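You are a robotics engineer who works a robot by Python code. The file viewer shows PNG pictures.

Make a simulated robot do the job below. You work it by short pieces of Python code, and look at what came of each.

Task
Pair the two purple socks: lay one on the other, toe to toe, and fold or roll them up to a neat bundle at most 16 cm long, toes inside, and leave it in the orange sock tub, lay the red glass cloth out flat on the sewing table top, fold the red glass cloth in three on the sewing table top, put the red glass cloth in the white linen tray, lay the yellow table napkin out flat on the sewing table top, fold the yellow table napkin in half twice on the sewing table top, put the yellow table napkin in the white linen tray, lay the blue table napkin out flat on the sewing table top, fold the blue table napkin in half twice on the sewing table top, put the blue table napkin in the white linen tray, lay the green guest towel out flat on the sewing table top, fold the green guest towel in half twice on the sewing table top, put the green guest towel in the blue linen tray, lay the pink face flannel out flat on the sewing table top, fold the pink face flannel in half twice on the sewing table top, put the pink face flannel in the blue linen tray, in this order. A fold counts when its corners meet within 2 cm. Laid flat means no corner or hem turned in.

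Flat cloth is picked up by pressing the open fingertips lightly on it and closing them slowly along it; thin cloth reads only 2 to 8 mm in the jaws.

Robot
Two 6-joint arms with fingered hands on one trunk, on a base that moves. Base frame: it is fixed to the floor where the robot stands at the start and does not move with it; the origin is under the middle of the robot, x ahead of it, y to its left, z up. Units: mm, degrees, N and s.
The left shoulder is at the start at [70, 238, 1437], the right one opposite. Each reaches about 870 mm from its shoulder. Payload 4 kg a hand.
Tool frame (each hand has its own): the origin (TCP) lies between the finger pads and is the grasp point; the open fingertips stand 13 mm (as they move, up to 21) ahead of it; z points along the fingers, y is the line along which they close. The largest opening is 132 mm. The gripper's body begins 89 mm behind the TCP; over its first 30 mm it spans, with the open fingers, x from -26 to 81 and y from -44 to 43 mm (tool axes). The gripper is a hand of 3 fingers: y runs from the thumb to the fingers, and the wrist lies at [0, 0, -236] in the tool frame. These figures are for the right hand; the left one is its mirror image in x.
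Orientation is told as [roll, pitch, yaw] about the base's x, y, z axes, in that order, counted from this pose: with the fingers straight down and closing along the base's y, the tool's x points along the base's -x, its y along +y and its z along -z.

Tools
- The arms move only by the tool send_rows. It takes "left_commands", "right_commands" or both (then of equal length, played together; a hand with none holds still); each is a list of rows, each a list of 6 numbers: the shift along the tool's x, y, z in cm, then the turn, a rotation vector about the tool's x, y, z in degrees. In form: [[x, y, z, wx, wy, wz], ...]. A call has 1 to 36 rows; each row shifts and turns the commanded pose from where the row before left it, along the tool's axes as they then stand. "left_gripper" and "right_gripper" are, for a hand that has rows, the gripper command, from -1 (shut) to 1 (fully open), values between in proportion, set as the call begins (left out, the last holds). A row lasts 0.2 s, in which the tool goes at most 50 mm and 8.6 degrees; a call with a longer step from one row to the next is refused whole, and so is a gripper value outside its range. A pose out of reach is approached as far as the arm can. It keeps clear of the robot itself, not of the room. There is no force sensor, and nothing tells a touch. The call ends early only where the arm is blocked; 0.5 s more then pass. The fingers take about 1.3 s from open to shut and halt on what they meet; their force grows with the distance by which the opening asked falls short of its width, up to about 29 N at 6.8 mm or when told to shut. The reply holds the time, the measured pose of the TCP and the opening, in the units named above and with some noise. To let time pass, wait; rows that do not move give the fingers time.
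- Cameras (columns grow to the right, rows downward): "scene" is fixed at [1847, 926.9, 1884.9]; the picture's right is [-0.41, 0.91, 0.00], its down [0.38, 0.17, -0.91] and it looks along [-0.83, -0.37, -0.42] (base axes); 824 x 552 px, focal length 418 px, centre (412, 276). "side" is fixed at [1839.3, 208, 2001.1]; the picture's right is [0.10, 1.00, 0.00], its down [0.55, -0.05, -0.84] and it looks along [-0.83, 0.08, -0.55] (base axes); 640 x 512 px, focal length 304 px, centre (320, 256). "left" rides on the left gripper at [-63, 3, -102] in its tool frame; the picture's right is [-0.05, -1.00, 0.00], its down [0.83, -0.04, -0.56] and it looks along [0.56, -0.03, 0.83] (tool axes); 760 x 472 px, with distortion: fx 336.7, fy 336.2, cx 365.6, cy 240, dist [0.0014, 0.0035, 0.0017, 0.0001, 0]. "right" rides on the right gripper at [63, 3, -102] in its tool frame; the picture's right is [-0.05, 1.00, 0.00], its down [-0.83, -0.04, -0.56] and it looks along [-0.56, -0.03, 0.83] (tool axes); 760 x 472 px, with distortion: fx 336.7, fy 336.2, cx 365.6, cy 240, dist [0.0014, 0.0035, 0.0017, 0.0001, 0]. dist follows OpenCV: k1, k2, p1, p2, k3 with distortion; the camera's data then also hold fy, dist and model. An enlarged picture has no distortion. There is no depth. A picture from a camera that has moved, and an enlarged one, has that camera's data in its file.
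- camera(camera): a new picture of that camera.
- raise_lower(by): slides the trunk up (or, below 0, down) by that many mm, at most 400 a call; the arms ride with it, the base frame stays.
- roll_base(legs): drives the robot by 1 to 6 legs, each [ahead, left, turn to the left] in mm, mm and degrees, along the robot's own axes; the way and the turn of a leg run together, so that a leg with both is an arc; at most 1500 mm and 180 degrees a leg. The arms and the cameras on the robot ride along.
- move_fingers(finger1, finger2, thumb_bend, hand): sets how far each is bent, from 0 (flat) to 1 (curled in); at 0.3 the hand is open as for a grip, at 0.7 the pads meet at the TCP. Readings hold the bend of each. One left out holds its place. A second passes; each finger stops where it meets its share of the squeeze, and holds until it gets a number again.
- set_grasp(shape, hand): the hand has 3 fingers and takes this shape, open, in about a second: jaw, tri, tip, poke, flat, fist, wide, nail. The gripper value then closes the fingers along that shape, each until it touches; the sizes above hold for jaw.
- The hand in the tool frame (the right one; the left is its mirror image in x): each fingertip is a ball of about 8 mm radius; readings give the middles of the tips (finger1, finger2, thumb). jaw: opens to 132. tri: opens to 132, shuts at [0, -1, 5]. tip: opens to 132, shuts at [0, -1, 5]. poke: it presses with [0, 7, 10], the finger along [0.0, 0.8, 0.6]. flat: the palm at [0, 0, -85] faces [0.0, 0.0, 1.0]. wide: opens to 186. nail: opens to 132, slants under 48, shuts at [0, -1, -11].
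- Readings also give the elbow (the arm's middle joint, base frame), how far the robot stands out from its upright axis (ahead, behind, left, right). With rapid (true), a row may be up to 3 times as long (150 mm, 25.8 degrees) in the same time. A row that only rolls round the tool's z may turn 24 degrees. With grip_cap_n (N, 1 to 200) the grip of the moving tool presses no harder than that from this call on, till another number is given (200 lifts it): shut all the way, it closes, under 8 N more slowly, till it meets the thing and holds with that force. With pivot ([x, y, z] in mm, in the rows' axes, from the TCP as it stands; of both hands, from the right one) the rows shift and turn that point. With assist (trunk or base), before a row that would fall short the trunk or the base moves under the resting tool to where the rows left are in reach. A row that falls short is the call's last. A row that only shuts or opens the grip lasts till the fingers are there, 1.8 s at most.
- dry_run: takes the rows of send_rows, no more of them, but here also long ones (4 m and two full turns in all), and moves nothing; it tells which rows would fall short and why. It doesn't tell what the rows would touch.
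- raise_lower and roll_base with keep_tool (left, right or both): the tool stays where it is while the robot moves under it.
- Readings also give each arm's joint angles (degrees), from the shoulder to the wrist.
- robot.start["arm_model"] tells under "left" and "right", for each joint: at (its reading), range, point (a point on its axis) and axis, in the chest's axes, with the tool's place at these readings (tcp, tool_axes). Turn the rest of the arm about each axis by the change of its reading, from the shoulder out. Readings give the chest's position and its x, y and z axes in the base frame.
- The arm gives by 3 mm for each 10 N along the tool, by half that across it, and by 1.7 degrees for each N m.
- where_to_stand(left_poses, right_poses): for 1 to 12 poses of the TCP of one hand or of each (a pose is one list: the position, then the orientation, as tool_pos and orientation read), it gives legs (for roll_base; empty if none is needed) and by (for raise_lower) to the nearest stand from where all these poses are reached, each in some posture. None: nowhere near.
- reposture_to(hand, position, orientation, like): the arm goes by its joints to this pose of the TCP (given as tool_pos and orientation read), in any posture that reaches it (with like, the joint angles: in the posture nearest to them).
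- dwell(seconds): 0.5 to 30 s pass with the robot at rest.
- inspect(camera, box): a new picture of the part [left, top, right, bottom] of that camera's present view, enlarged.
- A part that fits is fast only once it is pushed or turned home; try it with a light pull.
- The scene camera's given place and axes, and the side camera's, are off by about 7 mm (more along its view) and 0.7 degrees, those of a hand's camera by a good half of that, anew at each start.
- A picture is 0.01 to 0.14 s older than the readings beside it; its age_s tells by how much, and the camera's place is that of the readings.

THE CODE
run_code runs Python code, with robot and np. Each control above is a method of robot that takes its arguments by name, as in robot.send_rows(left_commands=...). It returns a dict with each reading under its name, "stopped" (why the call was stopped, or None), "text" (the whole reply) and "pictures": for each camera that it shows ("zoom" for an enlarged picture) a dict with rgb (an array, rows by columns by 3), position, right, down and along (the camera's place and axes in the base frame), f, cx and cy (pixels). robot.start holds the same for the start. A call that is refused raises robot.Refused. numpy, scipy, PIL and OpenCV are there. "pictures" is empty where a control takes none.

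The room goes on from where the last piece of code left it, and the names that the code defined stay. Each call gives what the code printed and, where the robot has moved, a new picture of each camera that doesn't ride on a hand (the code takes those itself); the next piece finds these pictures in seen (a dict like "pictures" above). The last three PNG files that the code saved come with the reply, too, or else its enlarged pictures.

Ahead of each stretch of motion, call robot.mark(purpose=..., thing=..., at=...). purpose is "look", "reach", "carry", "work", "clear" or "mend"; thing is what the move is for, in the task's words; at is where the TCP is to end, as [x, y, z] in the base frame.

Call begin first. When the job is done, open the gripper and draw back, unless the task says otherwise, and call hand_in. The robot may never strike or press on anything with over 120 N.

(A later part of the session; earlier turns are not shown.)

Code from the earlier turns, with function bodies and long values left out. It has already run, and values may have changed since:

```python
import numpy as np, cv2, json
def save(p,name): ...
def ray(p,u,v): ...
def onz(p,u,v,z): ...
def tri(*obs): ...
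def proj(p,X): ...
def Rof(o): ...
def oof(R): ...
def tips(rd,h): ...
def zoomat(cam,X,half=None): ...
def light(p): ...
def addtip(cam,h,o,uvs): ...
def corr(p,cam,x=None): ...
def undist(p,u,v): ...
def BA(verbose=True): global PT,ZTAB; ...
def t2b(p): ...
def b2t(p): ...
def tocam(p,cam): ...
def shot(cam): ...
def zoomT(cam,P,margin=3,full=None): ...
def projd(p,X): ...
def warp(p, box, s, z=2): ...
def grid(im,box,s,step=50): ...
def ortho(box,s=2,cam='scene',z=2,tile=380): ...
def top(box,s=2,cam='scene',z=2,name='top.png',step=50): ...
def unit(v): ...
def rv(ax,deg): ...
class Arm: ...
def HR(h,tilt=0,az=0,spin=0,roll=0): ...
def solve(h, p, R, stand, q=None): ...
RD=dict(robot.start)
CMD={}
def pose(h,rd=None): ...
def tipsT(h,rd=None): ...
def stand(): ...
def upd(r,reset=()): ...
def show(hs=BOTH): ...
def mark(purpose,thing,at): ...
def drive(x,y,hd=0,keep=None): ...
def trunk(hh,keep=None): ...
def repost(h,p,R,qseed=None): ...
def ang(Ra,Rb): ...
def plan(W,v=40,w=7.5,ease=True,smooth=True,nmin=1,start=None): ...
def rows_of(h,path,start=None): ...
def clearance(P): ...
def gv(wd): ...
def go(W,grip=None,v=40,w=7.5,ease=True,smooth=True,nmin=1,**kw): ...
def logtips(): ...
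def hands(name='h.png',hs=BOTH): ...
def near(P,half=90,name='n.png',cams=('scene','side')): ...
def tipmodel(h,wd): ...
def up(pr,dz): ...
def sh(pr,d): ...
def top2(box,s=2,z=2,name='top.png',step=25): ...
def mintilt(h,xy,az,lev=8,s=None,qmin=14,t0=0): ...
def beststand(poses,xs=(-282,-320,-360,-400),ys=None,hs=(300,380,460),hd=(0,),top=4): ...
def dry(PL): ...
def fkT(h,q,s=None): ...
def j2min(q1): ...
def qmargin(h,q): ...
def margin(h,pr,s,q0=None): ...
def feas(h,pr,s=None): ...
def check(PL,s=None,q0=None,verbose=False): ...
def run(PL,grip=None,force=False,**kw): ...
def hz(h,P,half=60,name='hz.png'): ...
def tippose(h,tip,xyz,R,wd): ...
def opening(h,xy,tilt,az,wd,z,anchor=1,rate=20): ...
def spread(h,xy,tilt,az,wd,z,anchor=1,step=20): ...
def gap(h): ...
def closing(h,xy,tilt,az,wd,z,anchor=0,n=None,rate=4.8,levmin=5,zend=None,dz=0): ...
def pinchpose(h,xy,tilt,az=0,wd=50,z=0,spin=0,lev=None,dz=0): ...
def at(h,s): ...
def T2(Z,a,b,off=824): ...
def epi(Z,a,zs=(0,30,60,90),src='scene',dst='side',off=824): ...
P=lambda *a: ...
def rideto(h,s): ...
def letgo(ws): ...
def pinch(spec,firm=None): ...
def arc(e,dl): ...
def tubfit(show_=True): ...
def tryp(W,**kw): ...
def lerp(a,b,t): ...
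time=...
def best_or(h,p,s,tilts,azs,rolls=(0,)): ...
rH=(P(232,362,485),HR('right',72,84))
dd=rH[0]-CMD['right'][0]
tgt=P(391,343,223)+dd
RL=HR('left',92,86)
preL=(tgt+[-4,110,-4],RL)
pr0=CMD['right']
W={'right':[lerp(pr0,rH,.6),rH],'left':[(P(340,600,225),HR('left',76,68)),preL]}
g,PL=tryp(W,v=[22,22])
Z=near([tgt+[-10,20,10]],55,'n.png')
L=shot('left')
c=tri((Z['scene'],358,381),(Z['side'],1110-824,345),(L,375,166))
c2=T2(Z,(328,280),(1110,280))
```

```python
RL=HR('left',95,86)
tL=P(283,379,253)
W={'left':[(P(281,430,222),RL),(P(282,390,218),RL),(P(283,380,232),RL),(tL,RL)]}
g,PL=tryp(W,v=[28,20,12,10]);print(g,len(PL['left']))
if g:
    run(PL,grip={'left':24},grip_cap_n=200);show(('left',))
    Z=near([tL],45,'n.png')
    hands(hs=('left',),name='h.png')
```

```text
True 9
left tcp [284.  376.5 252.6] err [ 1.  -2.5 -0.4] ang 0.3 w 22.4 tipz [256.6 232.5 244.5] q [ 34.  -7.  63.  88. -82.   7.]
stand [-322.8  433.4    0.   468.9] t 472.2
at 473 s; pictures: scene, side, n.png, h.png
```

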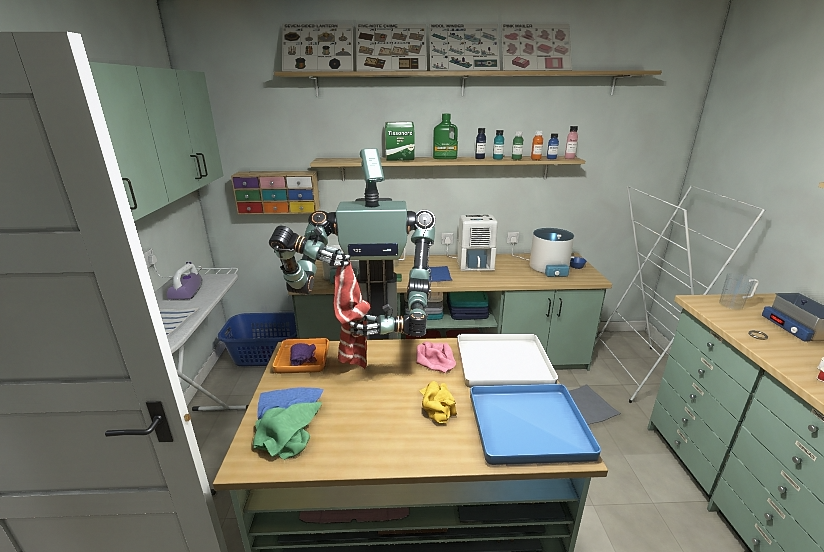

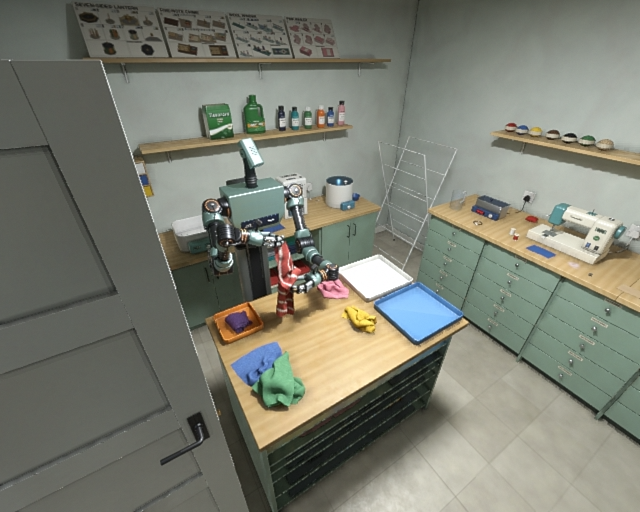

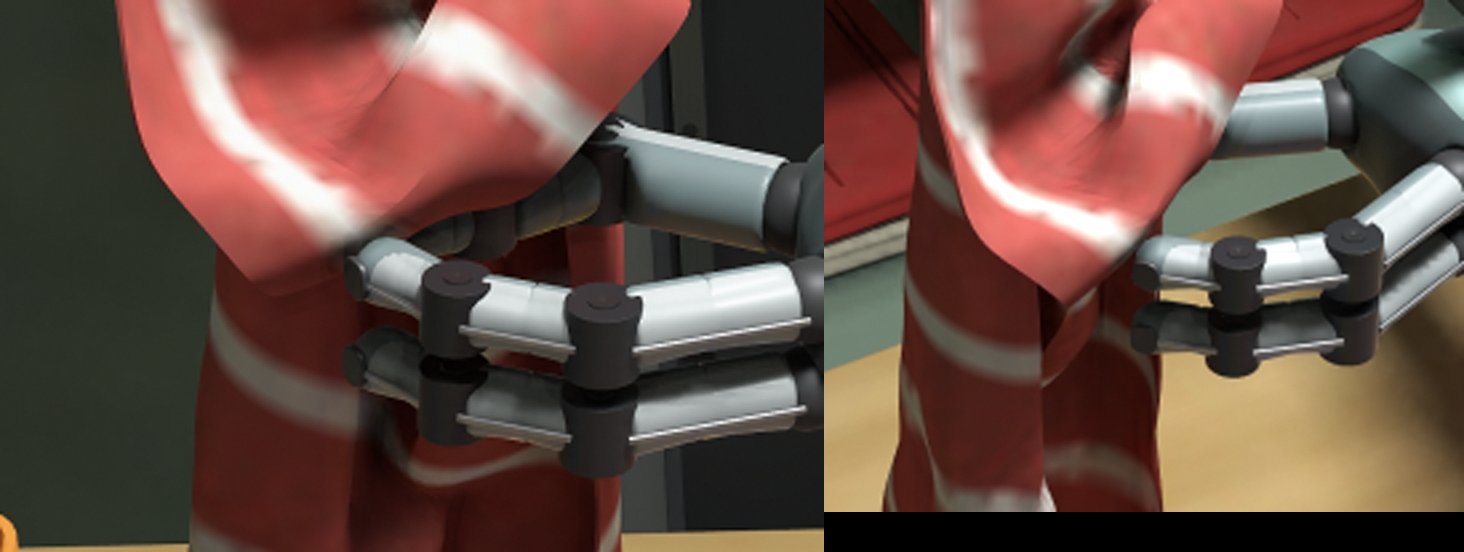

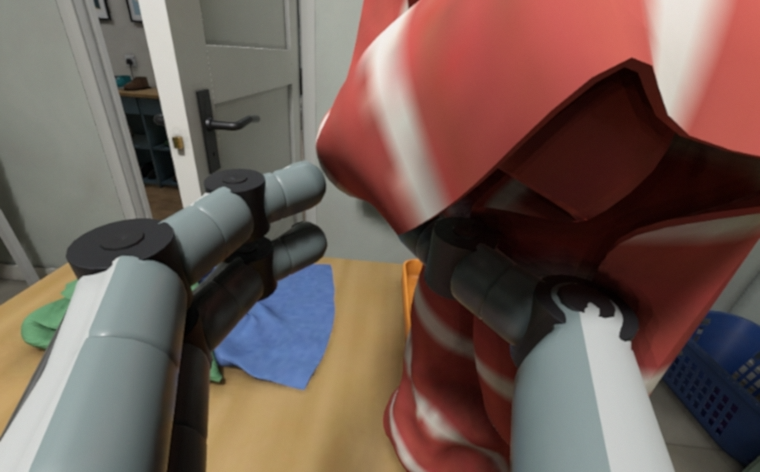

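```python
print(T2(Z,(265,295),(1065,303)),T2(Z,(355,243),(1125,248)),T2(Z,(165,175),(975,232)),T2(Z,(590,143),(1222,128)))
print(tipsT('left'))
```

```text
(array([297.3, 345.6, 257.1]), [0.8, 0.8]) (array([295.9, 366.2, 268.5]), [0.0, 0.0]) (array([286.7, 324.2, 283.6]), [1.6, 1.6]) (array([262. , 416.2, 271.7]), [2.0, 2.0])
[[305.2 373.  264.6]
 [304.6 370.4 240.5]
 [263.5 371.1 252.5]]
at 473 s; pictures: none, as the robot has not moved
```

```python
time.sleep(2.0)
Z=near([tL],45,'n.png')
hands(hs=('left',),name='h.png')
```

```text
at 476 s; pictures: n.png, h.png
```

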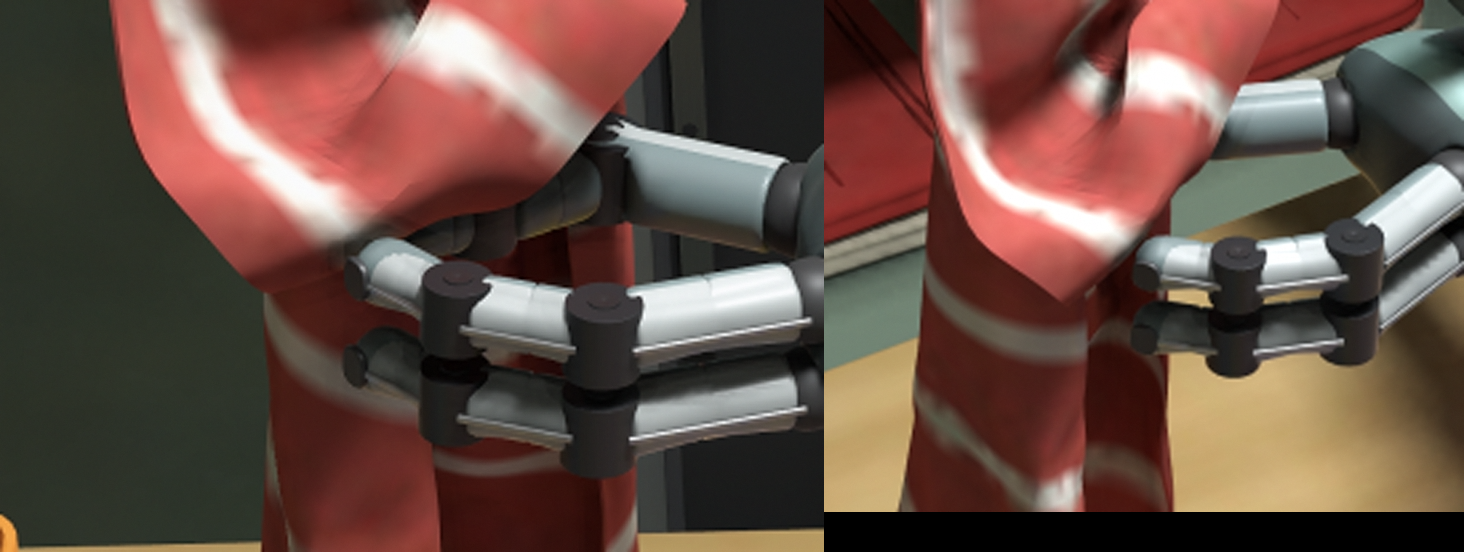

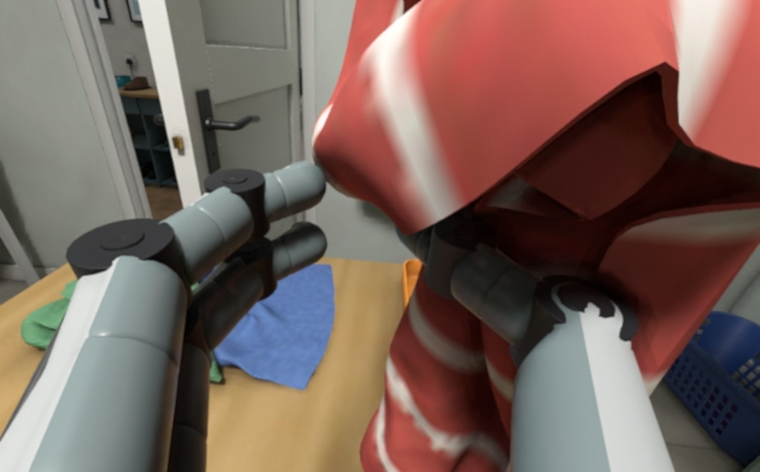

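```python
rH2=(P(226,356,485),HR('right',72,106))
lH=(P(286,392,212),HR('left',98,92))
print(feas('right',rH2),feas('left',lH))
g,PL=tryp({'right':[rH2],'left':[lH]},v=12,w=5);print(g,len(PL['left']))
if g:
    run(PL);show();time.sleep(1.5)
```

```text
(6.2, 0, 303, [64, 7, 70, 94, -115, 42]) (0.0, 13, 124, [45, -4, 35, 95, -90, -10])
right rows 6 ikerr 6.2 clear 256 maxdq 5 min|q5| 103 margins [106.  28.  52.  70.   0. 116.] q [  64.    7.   70.   94. -115.   42.]
every row is in reach
left fingertips at the last pose, as now bent (base frame): [[747.0, 213.0, 1074.0], [748.0, 210.0, 1050.0], [709.0, 196.0, 1062.0]]
right fingertips at the last pose, as now bent (base frame): [[683.0, 157.0, 1344.0], [691.0, 157.0, 1321
False 6
at 476 s; pictures: scene, side
```

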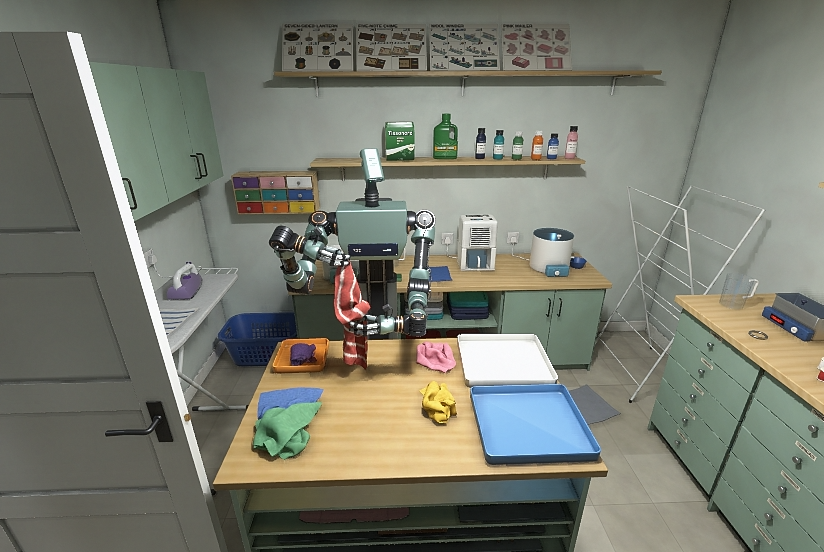

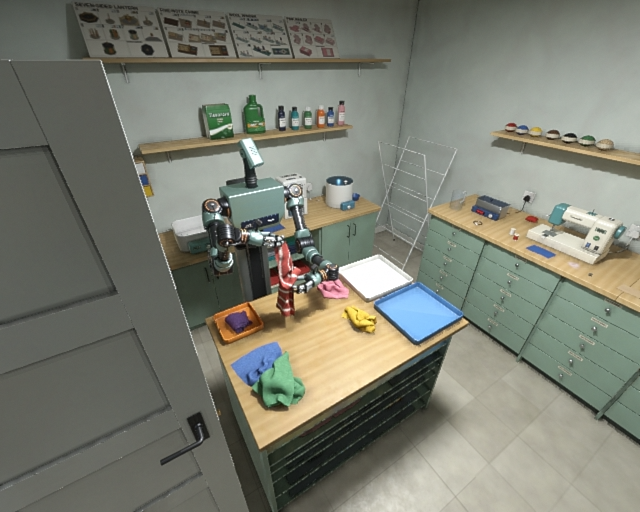

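```python
time.sleep(2.0)
Z=near([tL],55,'n.png')
hands(hs=('left',),name='h.png');L=shot('left')
```

```text
at 476 s; pictures: n.png, h.png
```

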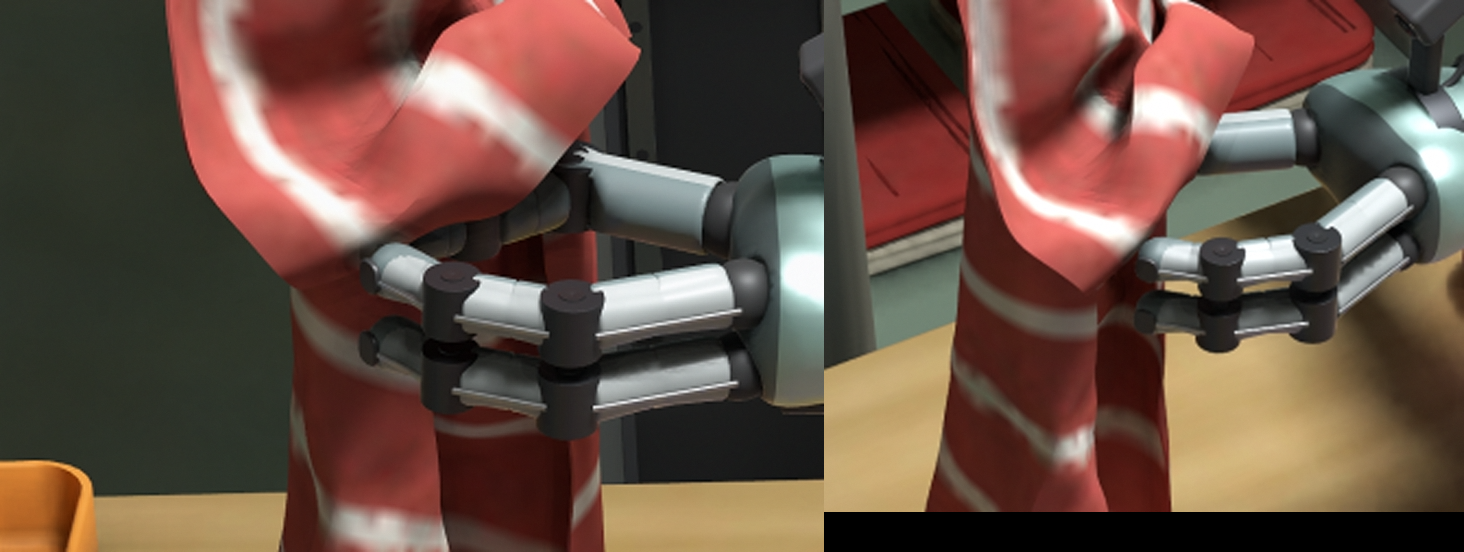

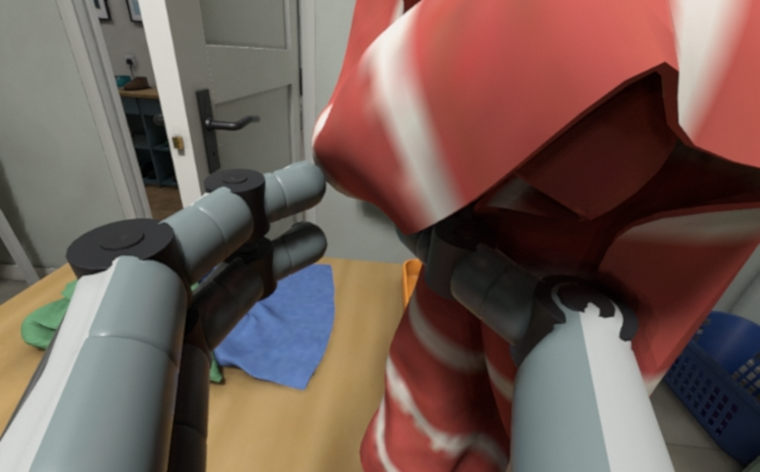

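```python
rH2=(P(212,360,485),HR('right',74,100))
lH=(P(280,390,215),HR('left',98,90))
print(feas('right',rH2),feas('left',lH))
g,PL=tryp({'right':[rH2],'left':[lH]},v=12,w=5);print(g,len(PL['left']))
if g:
    run(PL);show();time.sleep(2)
    Z=near([tL],55,'n.png')
    hands(hs=('left',),name='h.png');L=shot('left')
```

```text
(0.0, 5, 271, [58, 9, 82, 96, -110, 48]) (0.0, 11, 127, [39, -5, 45, 95, -87, -6])
True 5
left tcp [281.1 388.3 213.9] err [ 1.1 -1.7 -1.1] ang 0.3 w 22.4 tipz [218.1 194.2 206. ] q [ 39.  -5.  47.  94. -87.  -5.]
right tcp [211.1 361.6 484.3] err [-0.9  1.6 -0.7] ang 0.3 w 0.1 tipz [487.3 463.8 475.7] q [  57.    9.   84.   96. -109.   50.]
stand [-322.7  433.5    0.   469. ] t 477.9
at 479 s; pictures: scene, side, n.png, h.png
```

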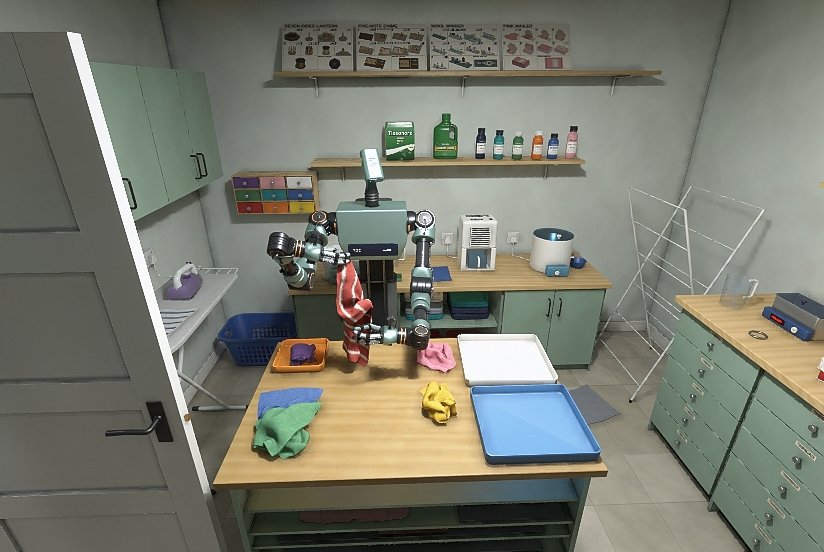

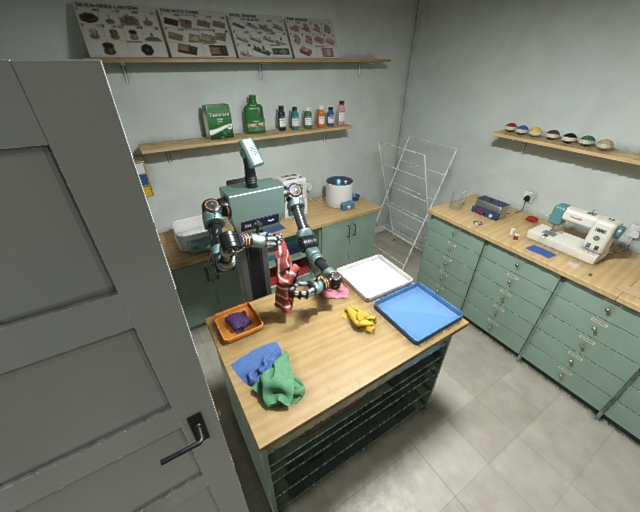

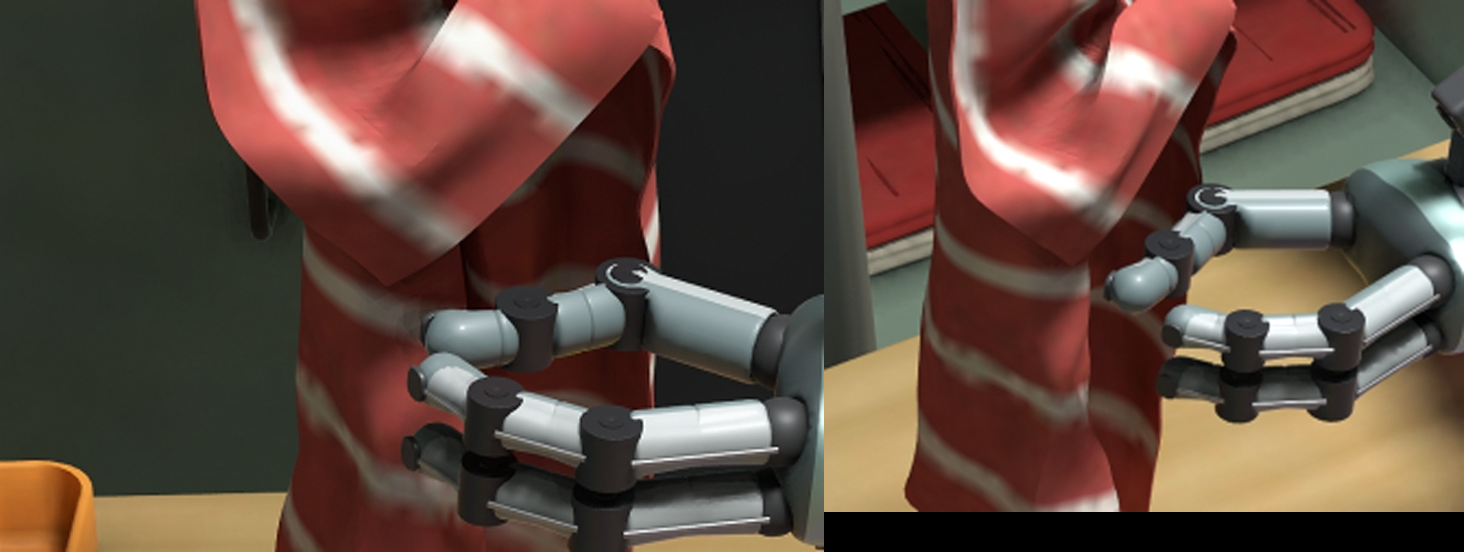

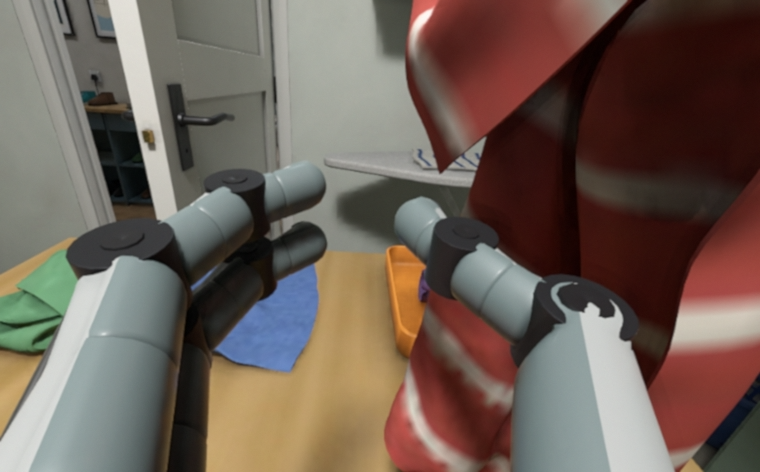

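```python
c=tri((Z['scene'],387,285),(Z['side'],1075-824,265),(L,440,172));print(c)
print(T2(Z,(458,243),(1108,228)),T2(Z,(578,128),(1183,112)),T2(Z,(385,190),(1085,185)))
c0=c[0]
RL=HR('left',114,92)
tL=c0+[3,2,17]
print(feas('left',(tL,RL)))
W={'left':[(c0+[2,6,-16],HR('left',110,92)),(c0+[2,4,0],RL),(tL,RL)]}
g,PL=tryp(W,v=[14,10,8],w=5);print(g,len(PL['left']))
if g:
    run(PL);show(('left',))
    Z=near([tL],45,'n.png')
    hands(hs=('left',),name='h.png')
```

```text
(array([251. , 364.9, 230.6]), [0.9, 0.8, 1.6])
(array([242.5, 383.7, 235.9]), [2.0, 2.0]) (array([235.9, 419.6, 269.7]), [1.4, 1.4]) (array([258. , 367.9, 267.2]), [2.3, 2.3])
(0.0, 6, 96, [37, -9, 43, 107, -90, -11])
True 8
left tcp [255.6 365.  247.3] err [ 1.6 -1.9 -0.3] ang 0.4 w 22.4 tipz [252.2 230.3 240.5] q [ 36.  -9.  45. 107. -89. -10.]
stand [-322.5  433.3    0.   468.9] t 481.5
at 482 s; pictures: scene, side, n.png, h.png
```

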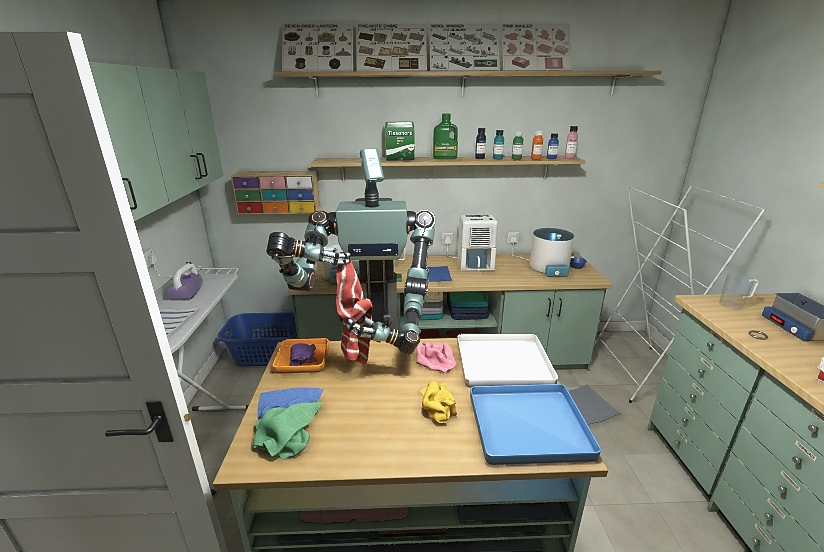

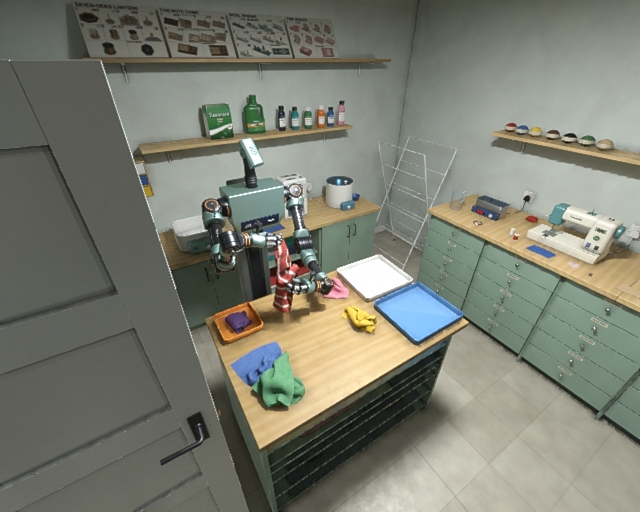

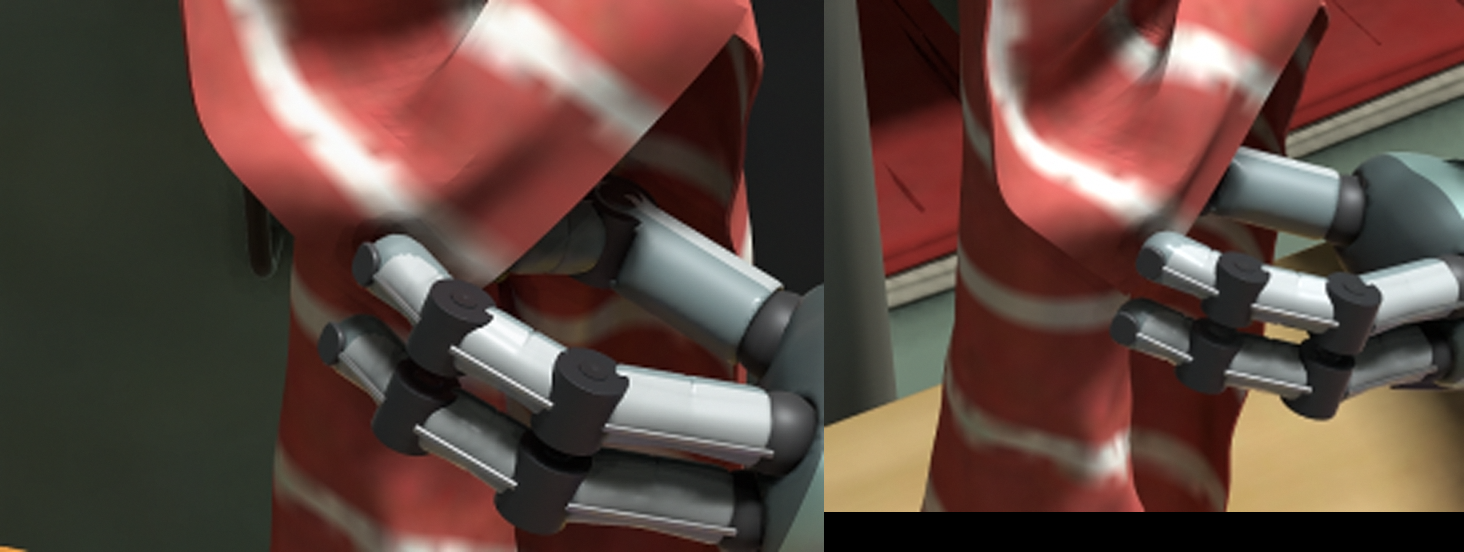

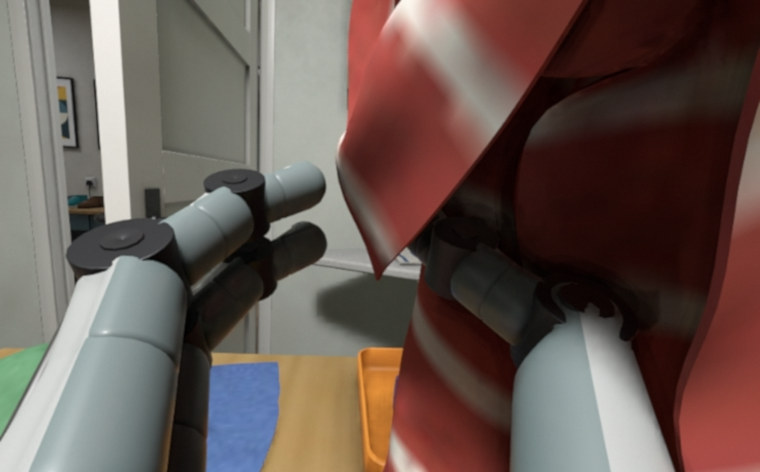

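```python
tL2=tL+[-2,5,6]
run({'left':[(tL2,RL)]})
run({'left':[(tL2,RL)]*2},grip={'left':0},grip_cap_n=200)
print(gap('left'),gap('right'),RD['left_width'])
Z=near([tL],45,'n.png')
hands(hs=('left',),name='h.png')
```

```text
[13.7 14. ] [ 3.7 10.2] 0.0
at 485 s; pictures: scene, side, n.png, h.png
```

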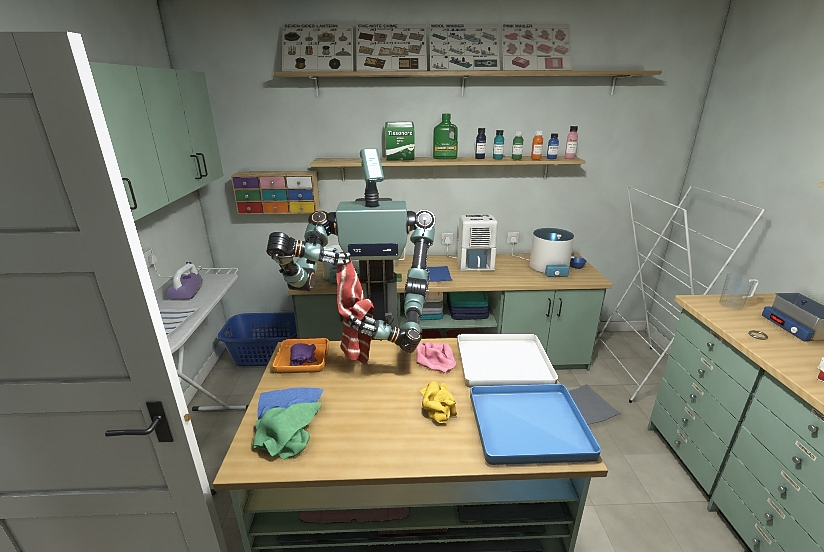

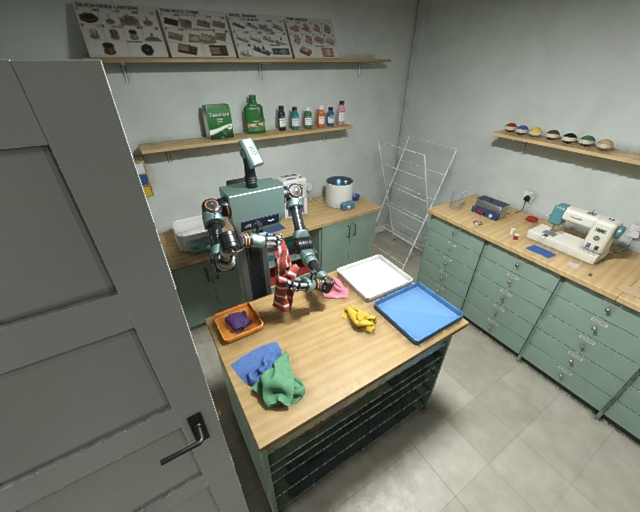

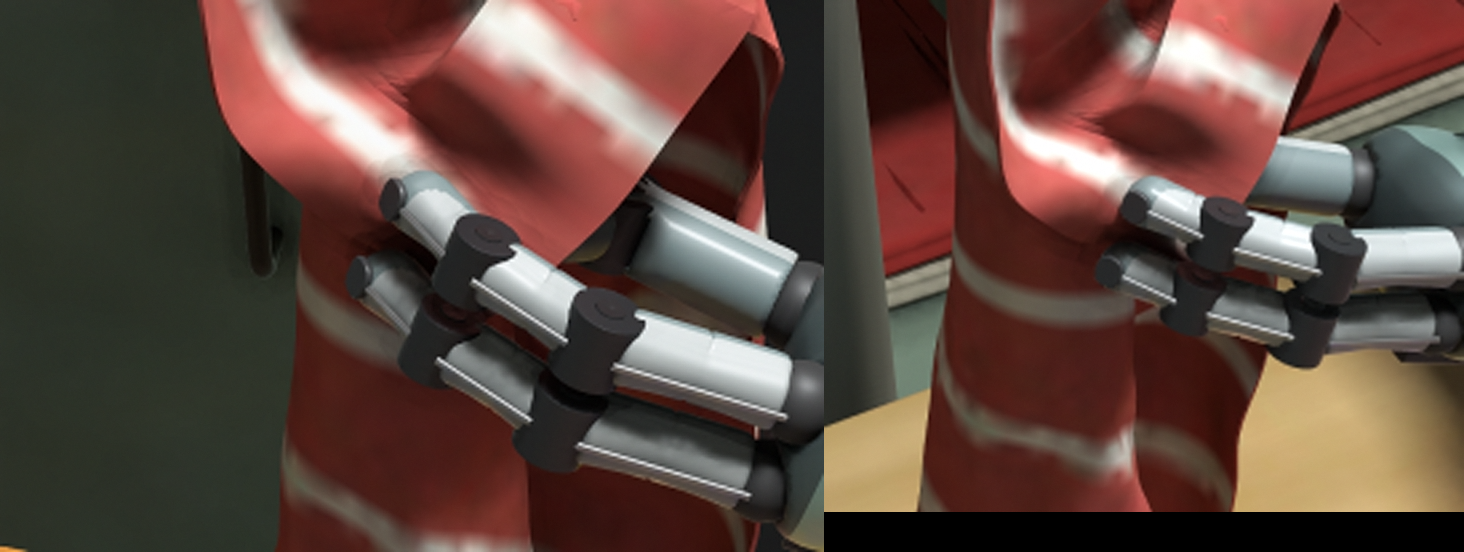

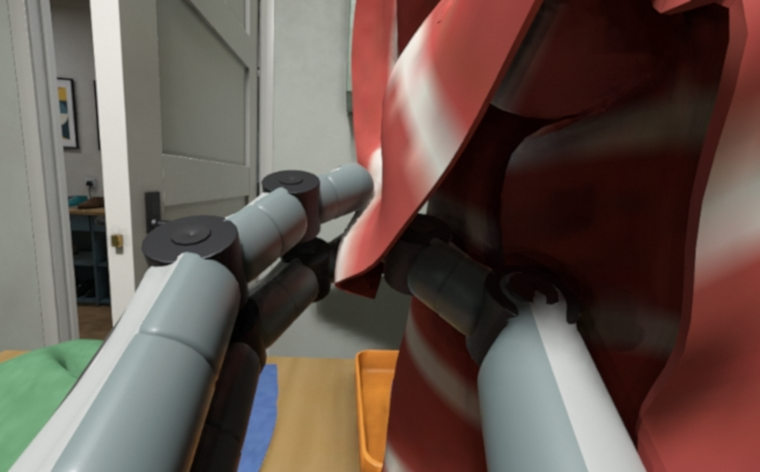

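```python
W={'left':[(P(250,440,285),HR('left',104,90)),(P(232,515,365),HR('left',88,88)),(P(205,542,462),HR('left',74,86))],
   'right':[(P(212,350,482),HR('right',74,97)),(P(208,335,475),HR('right',73,92)),(P(205,320,465),HR('right',72,86))]}
g,PL=tryp(W,v=24,w=7);print(g,len(PL['left']),max(np.linalg.norm(a[0]-b[0]) for a,b in zip(PL['left'],PL['right'])))
if g:
    mark('work','red glass cloth',(205,542,462))
    run(PL);show();print(gap('left'),gap('right'));time.sleep(2)
    Z=near([(205,430,260)],230,'n.png')
    hands(name='h.png')
```

```text
True 14 232.0580621099622
left tcp [205.  541.1 463.3] err [ 0.  -0.9  1.3] ang 0.2 w 0.0 tipz [465.1 442.6 454.1] q [ 47.  19. 100.  96. -98.  56.]
right tcp [205.2 321.4 464.2] err [ 0.2  1.4 -0.8] ang 0.2 w 0.1 tipz [466.9 443.6 455.5] q [  48.   19.  100.   96. -100.   57.]
stand [-322.9  433.9    0.   469. ] t 488.9
[10.8  6.2] [ 3.7 10.2]
at 491 s; pictures: scene, side, n.png, h.png
```

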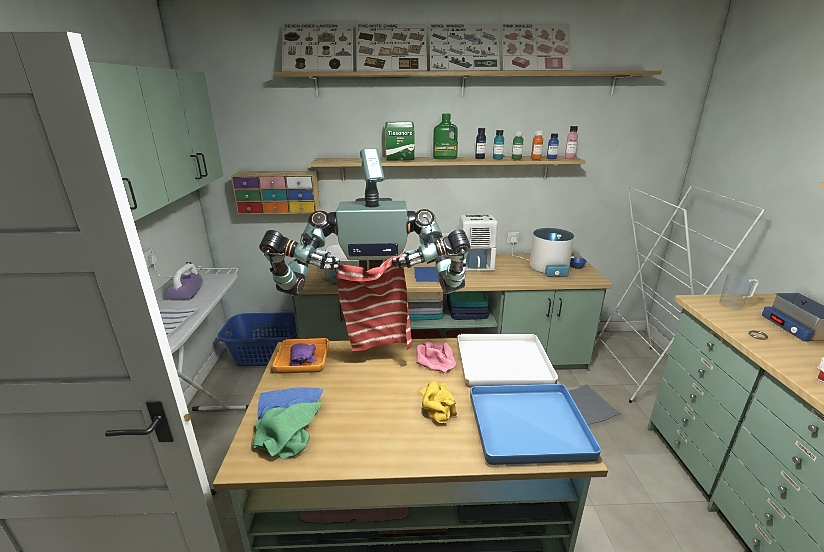

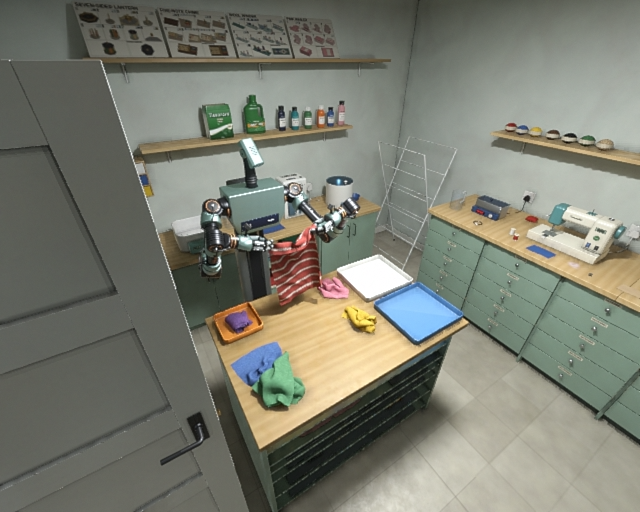

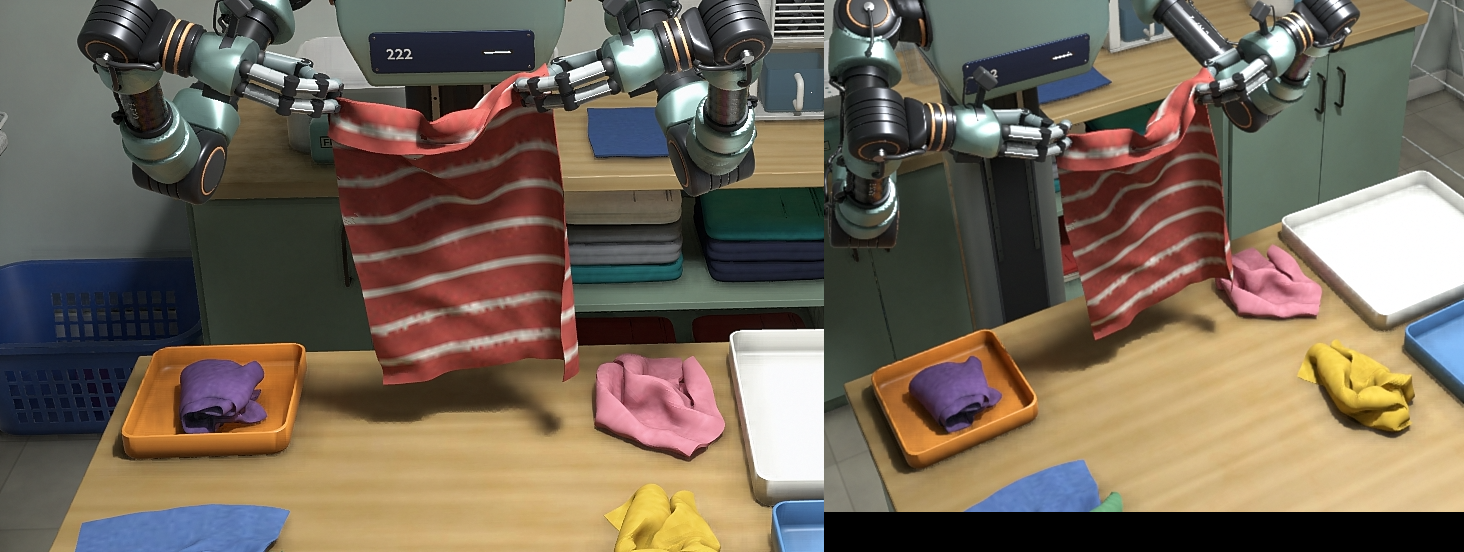

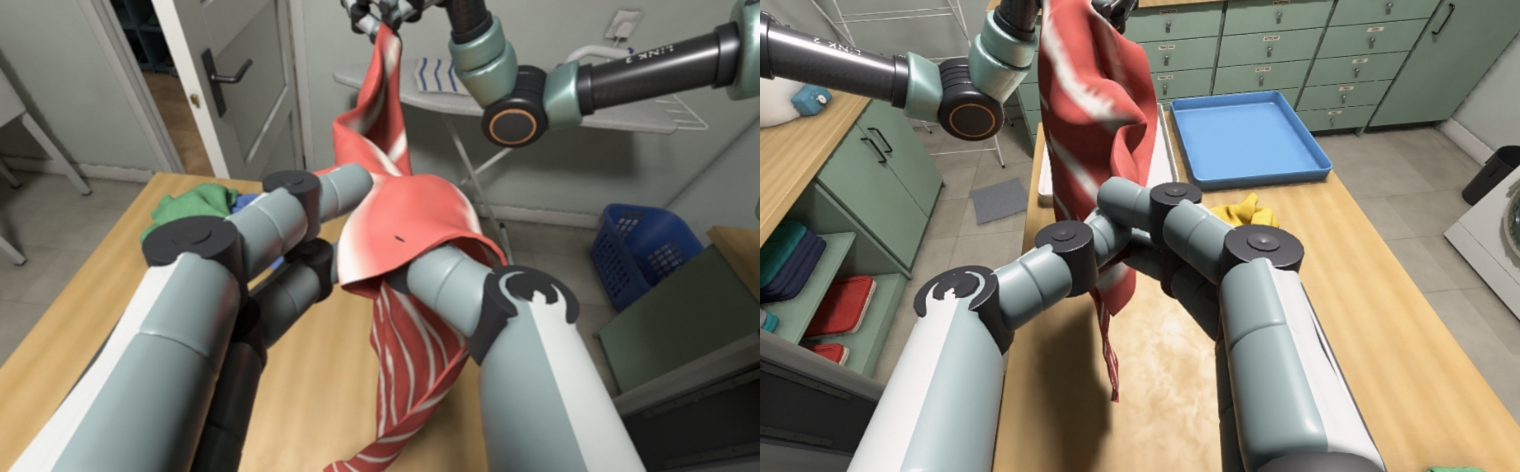

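```python
Z=near([(200,440,130)],150,'n.png')
Z2=near([(205,430,440)],135,'n2.png')
```

```text
at 491 s; pictures: n.png, n2.png
```

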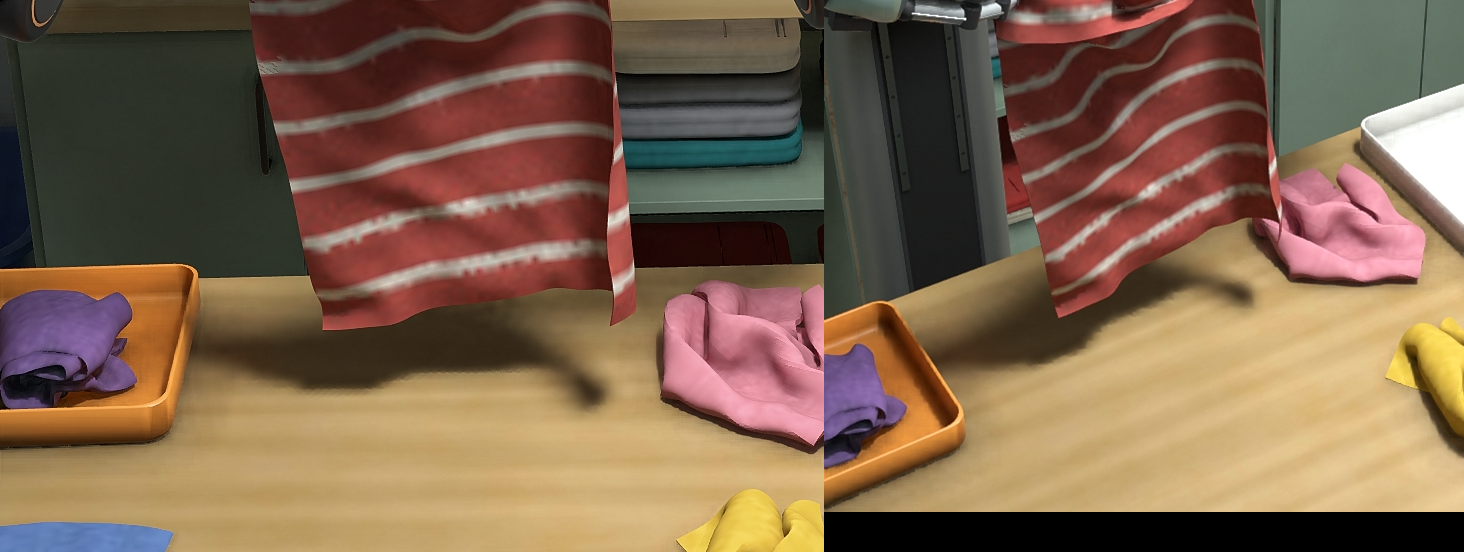

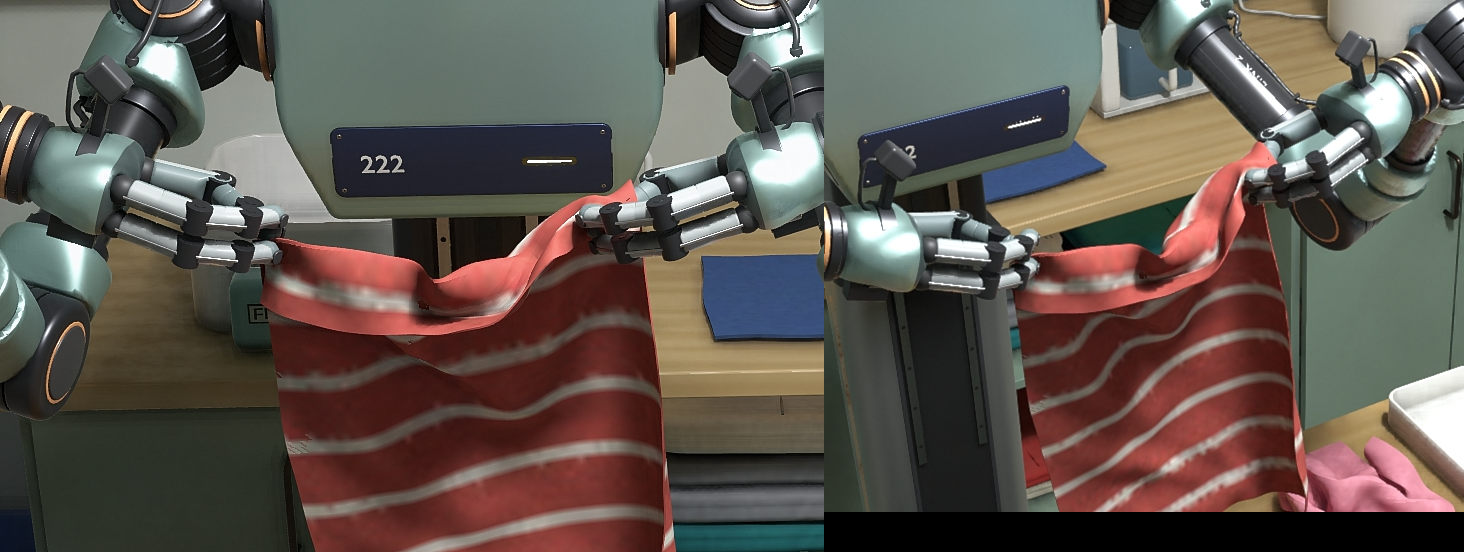

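```python
print(T2(Z,(323,330),(1057,318)),T2(Z,(611,325),(1278,255)))
W={'left':[(P(205,549,452),HR('left',66,86))],'right':[(P(205,314,470),HR('right',72,86))]}
g,PL=tryp(W,v=6,w=4);print(g)
if g:
    run(PL);show();print(gap('left'),gap('right'));time.sleep(2)
    Z=near([(205,430,260)],230,'n.png')
    hands(name='h.png')
```

```text
(array([181.1, 352.6,  66.1]), [0.3, 0.3]) (array([233.9, 571. ,  93.7]), [6.0, 6.0])
True
left tcp [206.1 546.8 452.5] err [ 1.1 -2.2  0.5] ang 0.2 w 0.0 tipz [453.  431.8 442.6] q [  50.   18.   99.   91. -106.   57.]
right tcp [203.6 316.  470.4] err [-1.4  2.   0.4] ang 0.1 w 0.1 tipz [473.1 449.8 461.7] q [  49.   20.   99.   97. -100.   57.]
stand [-322.8  434.     0.   468.9] t 492.6
[10.8  6.2] [ 3.7 10.2]
at 493 s; pictures: scene, side, n.png, h.png
```

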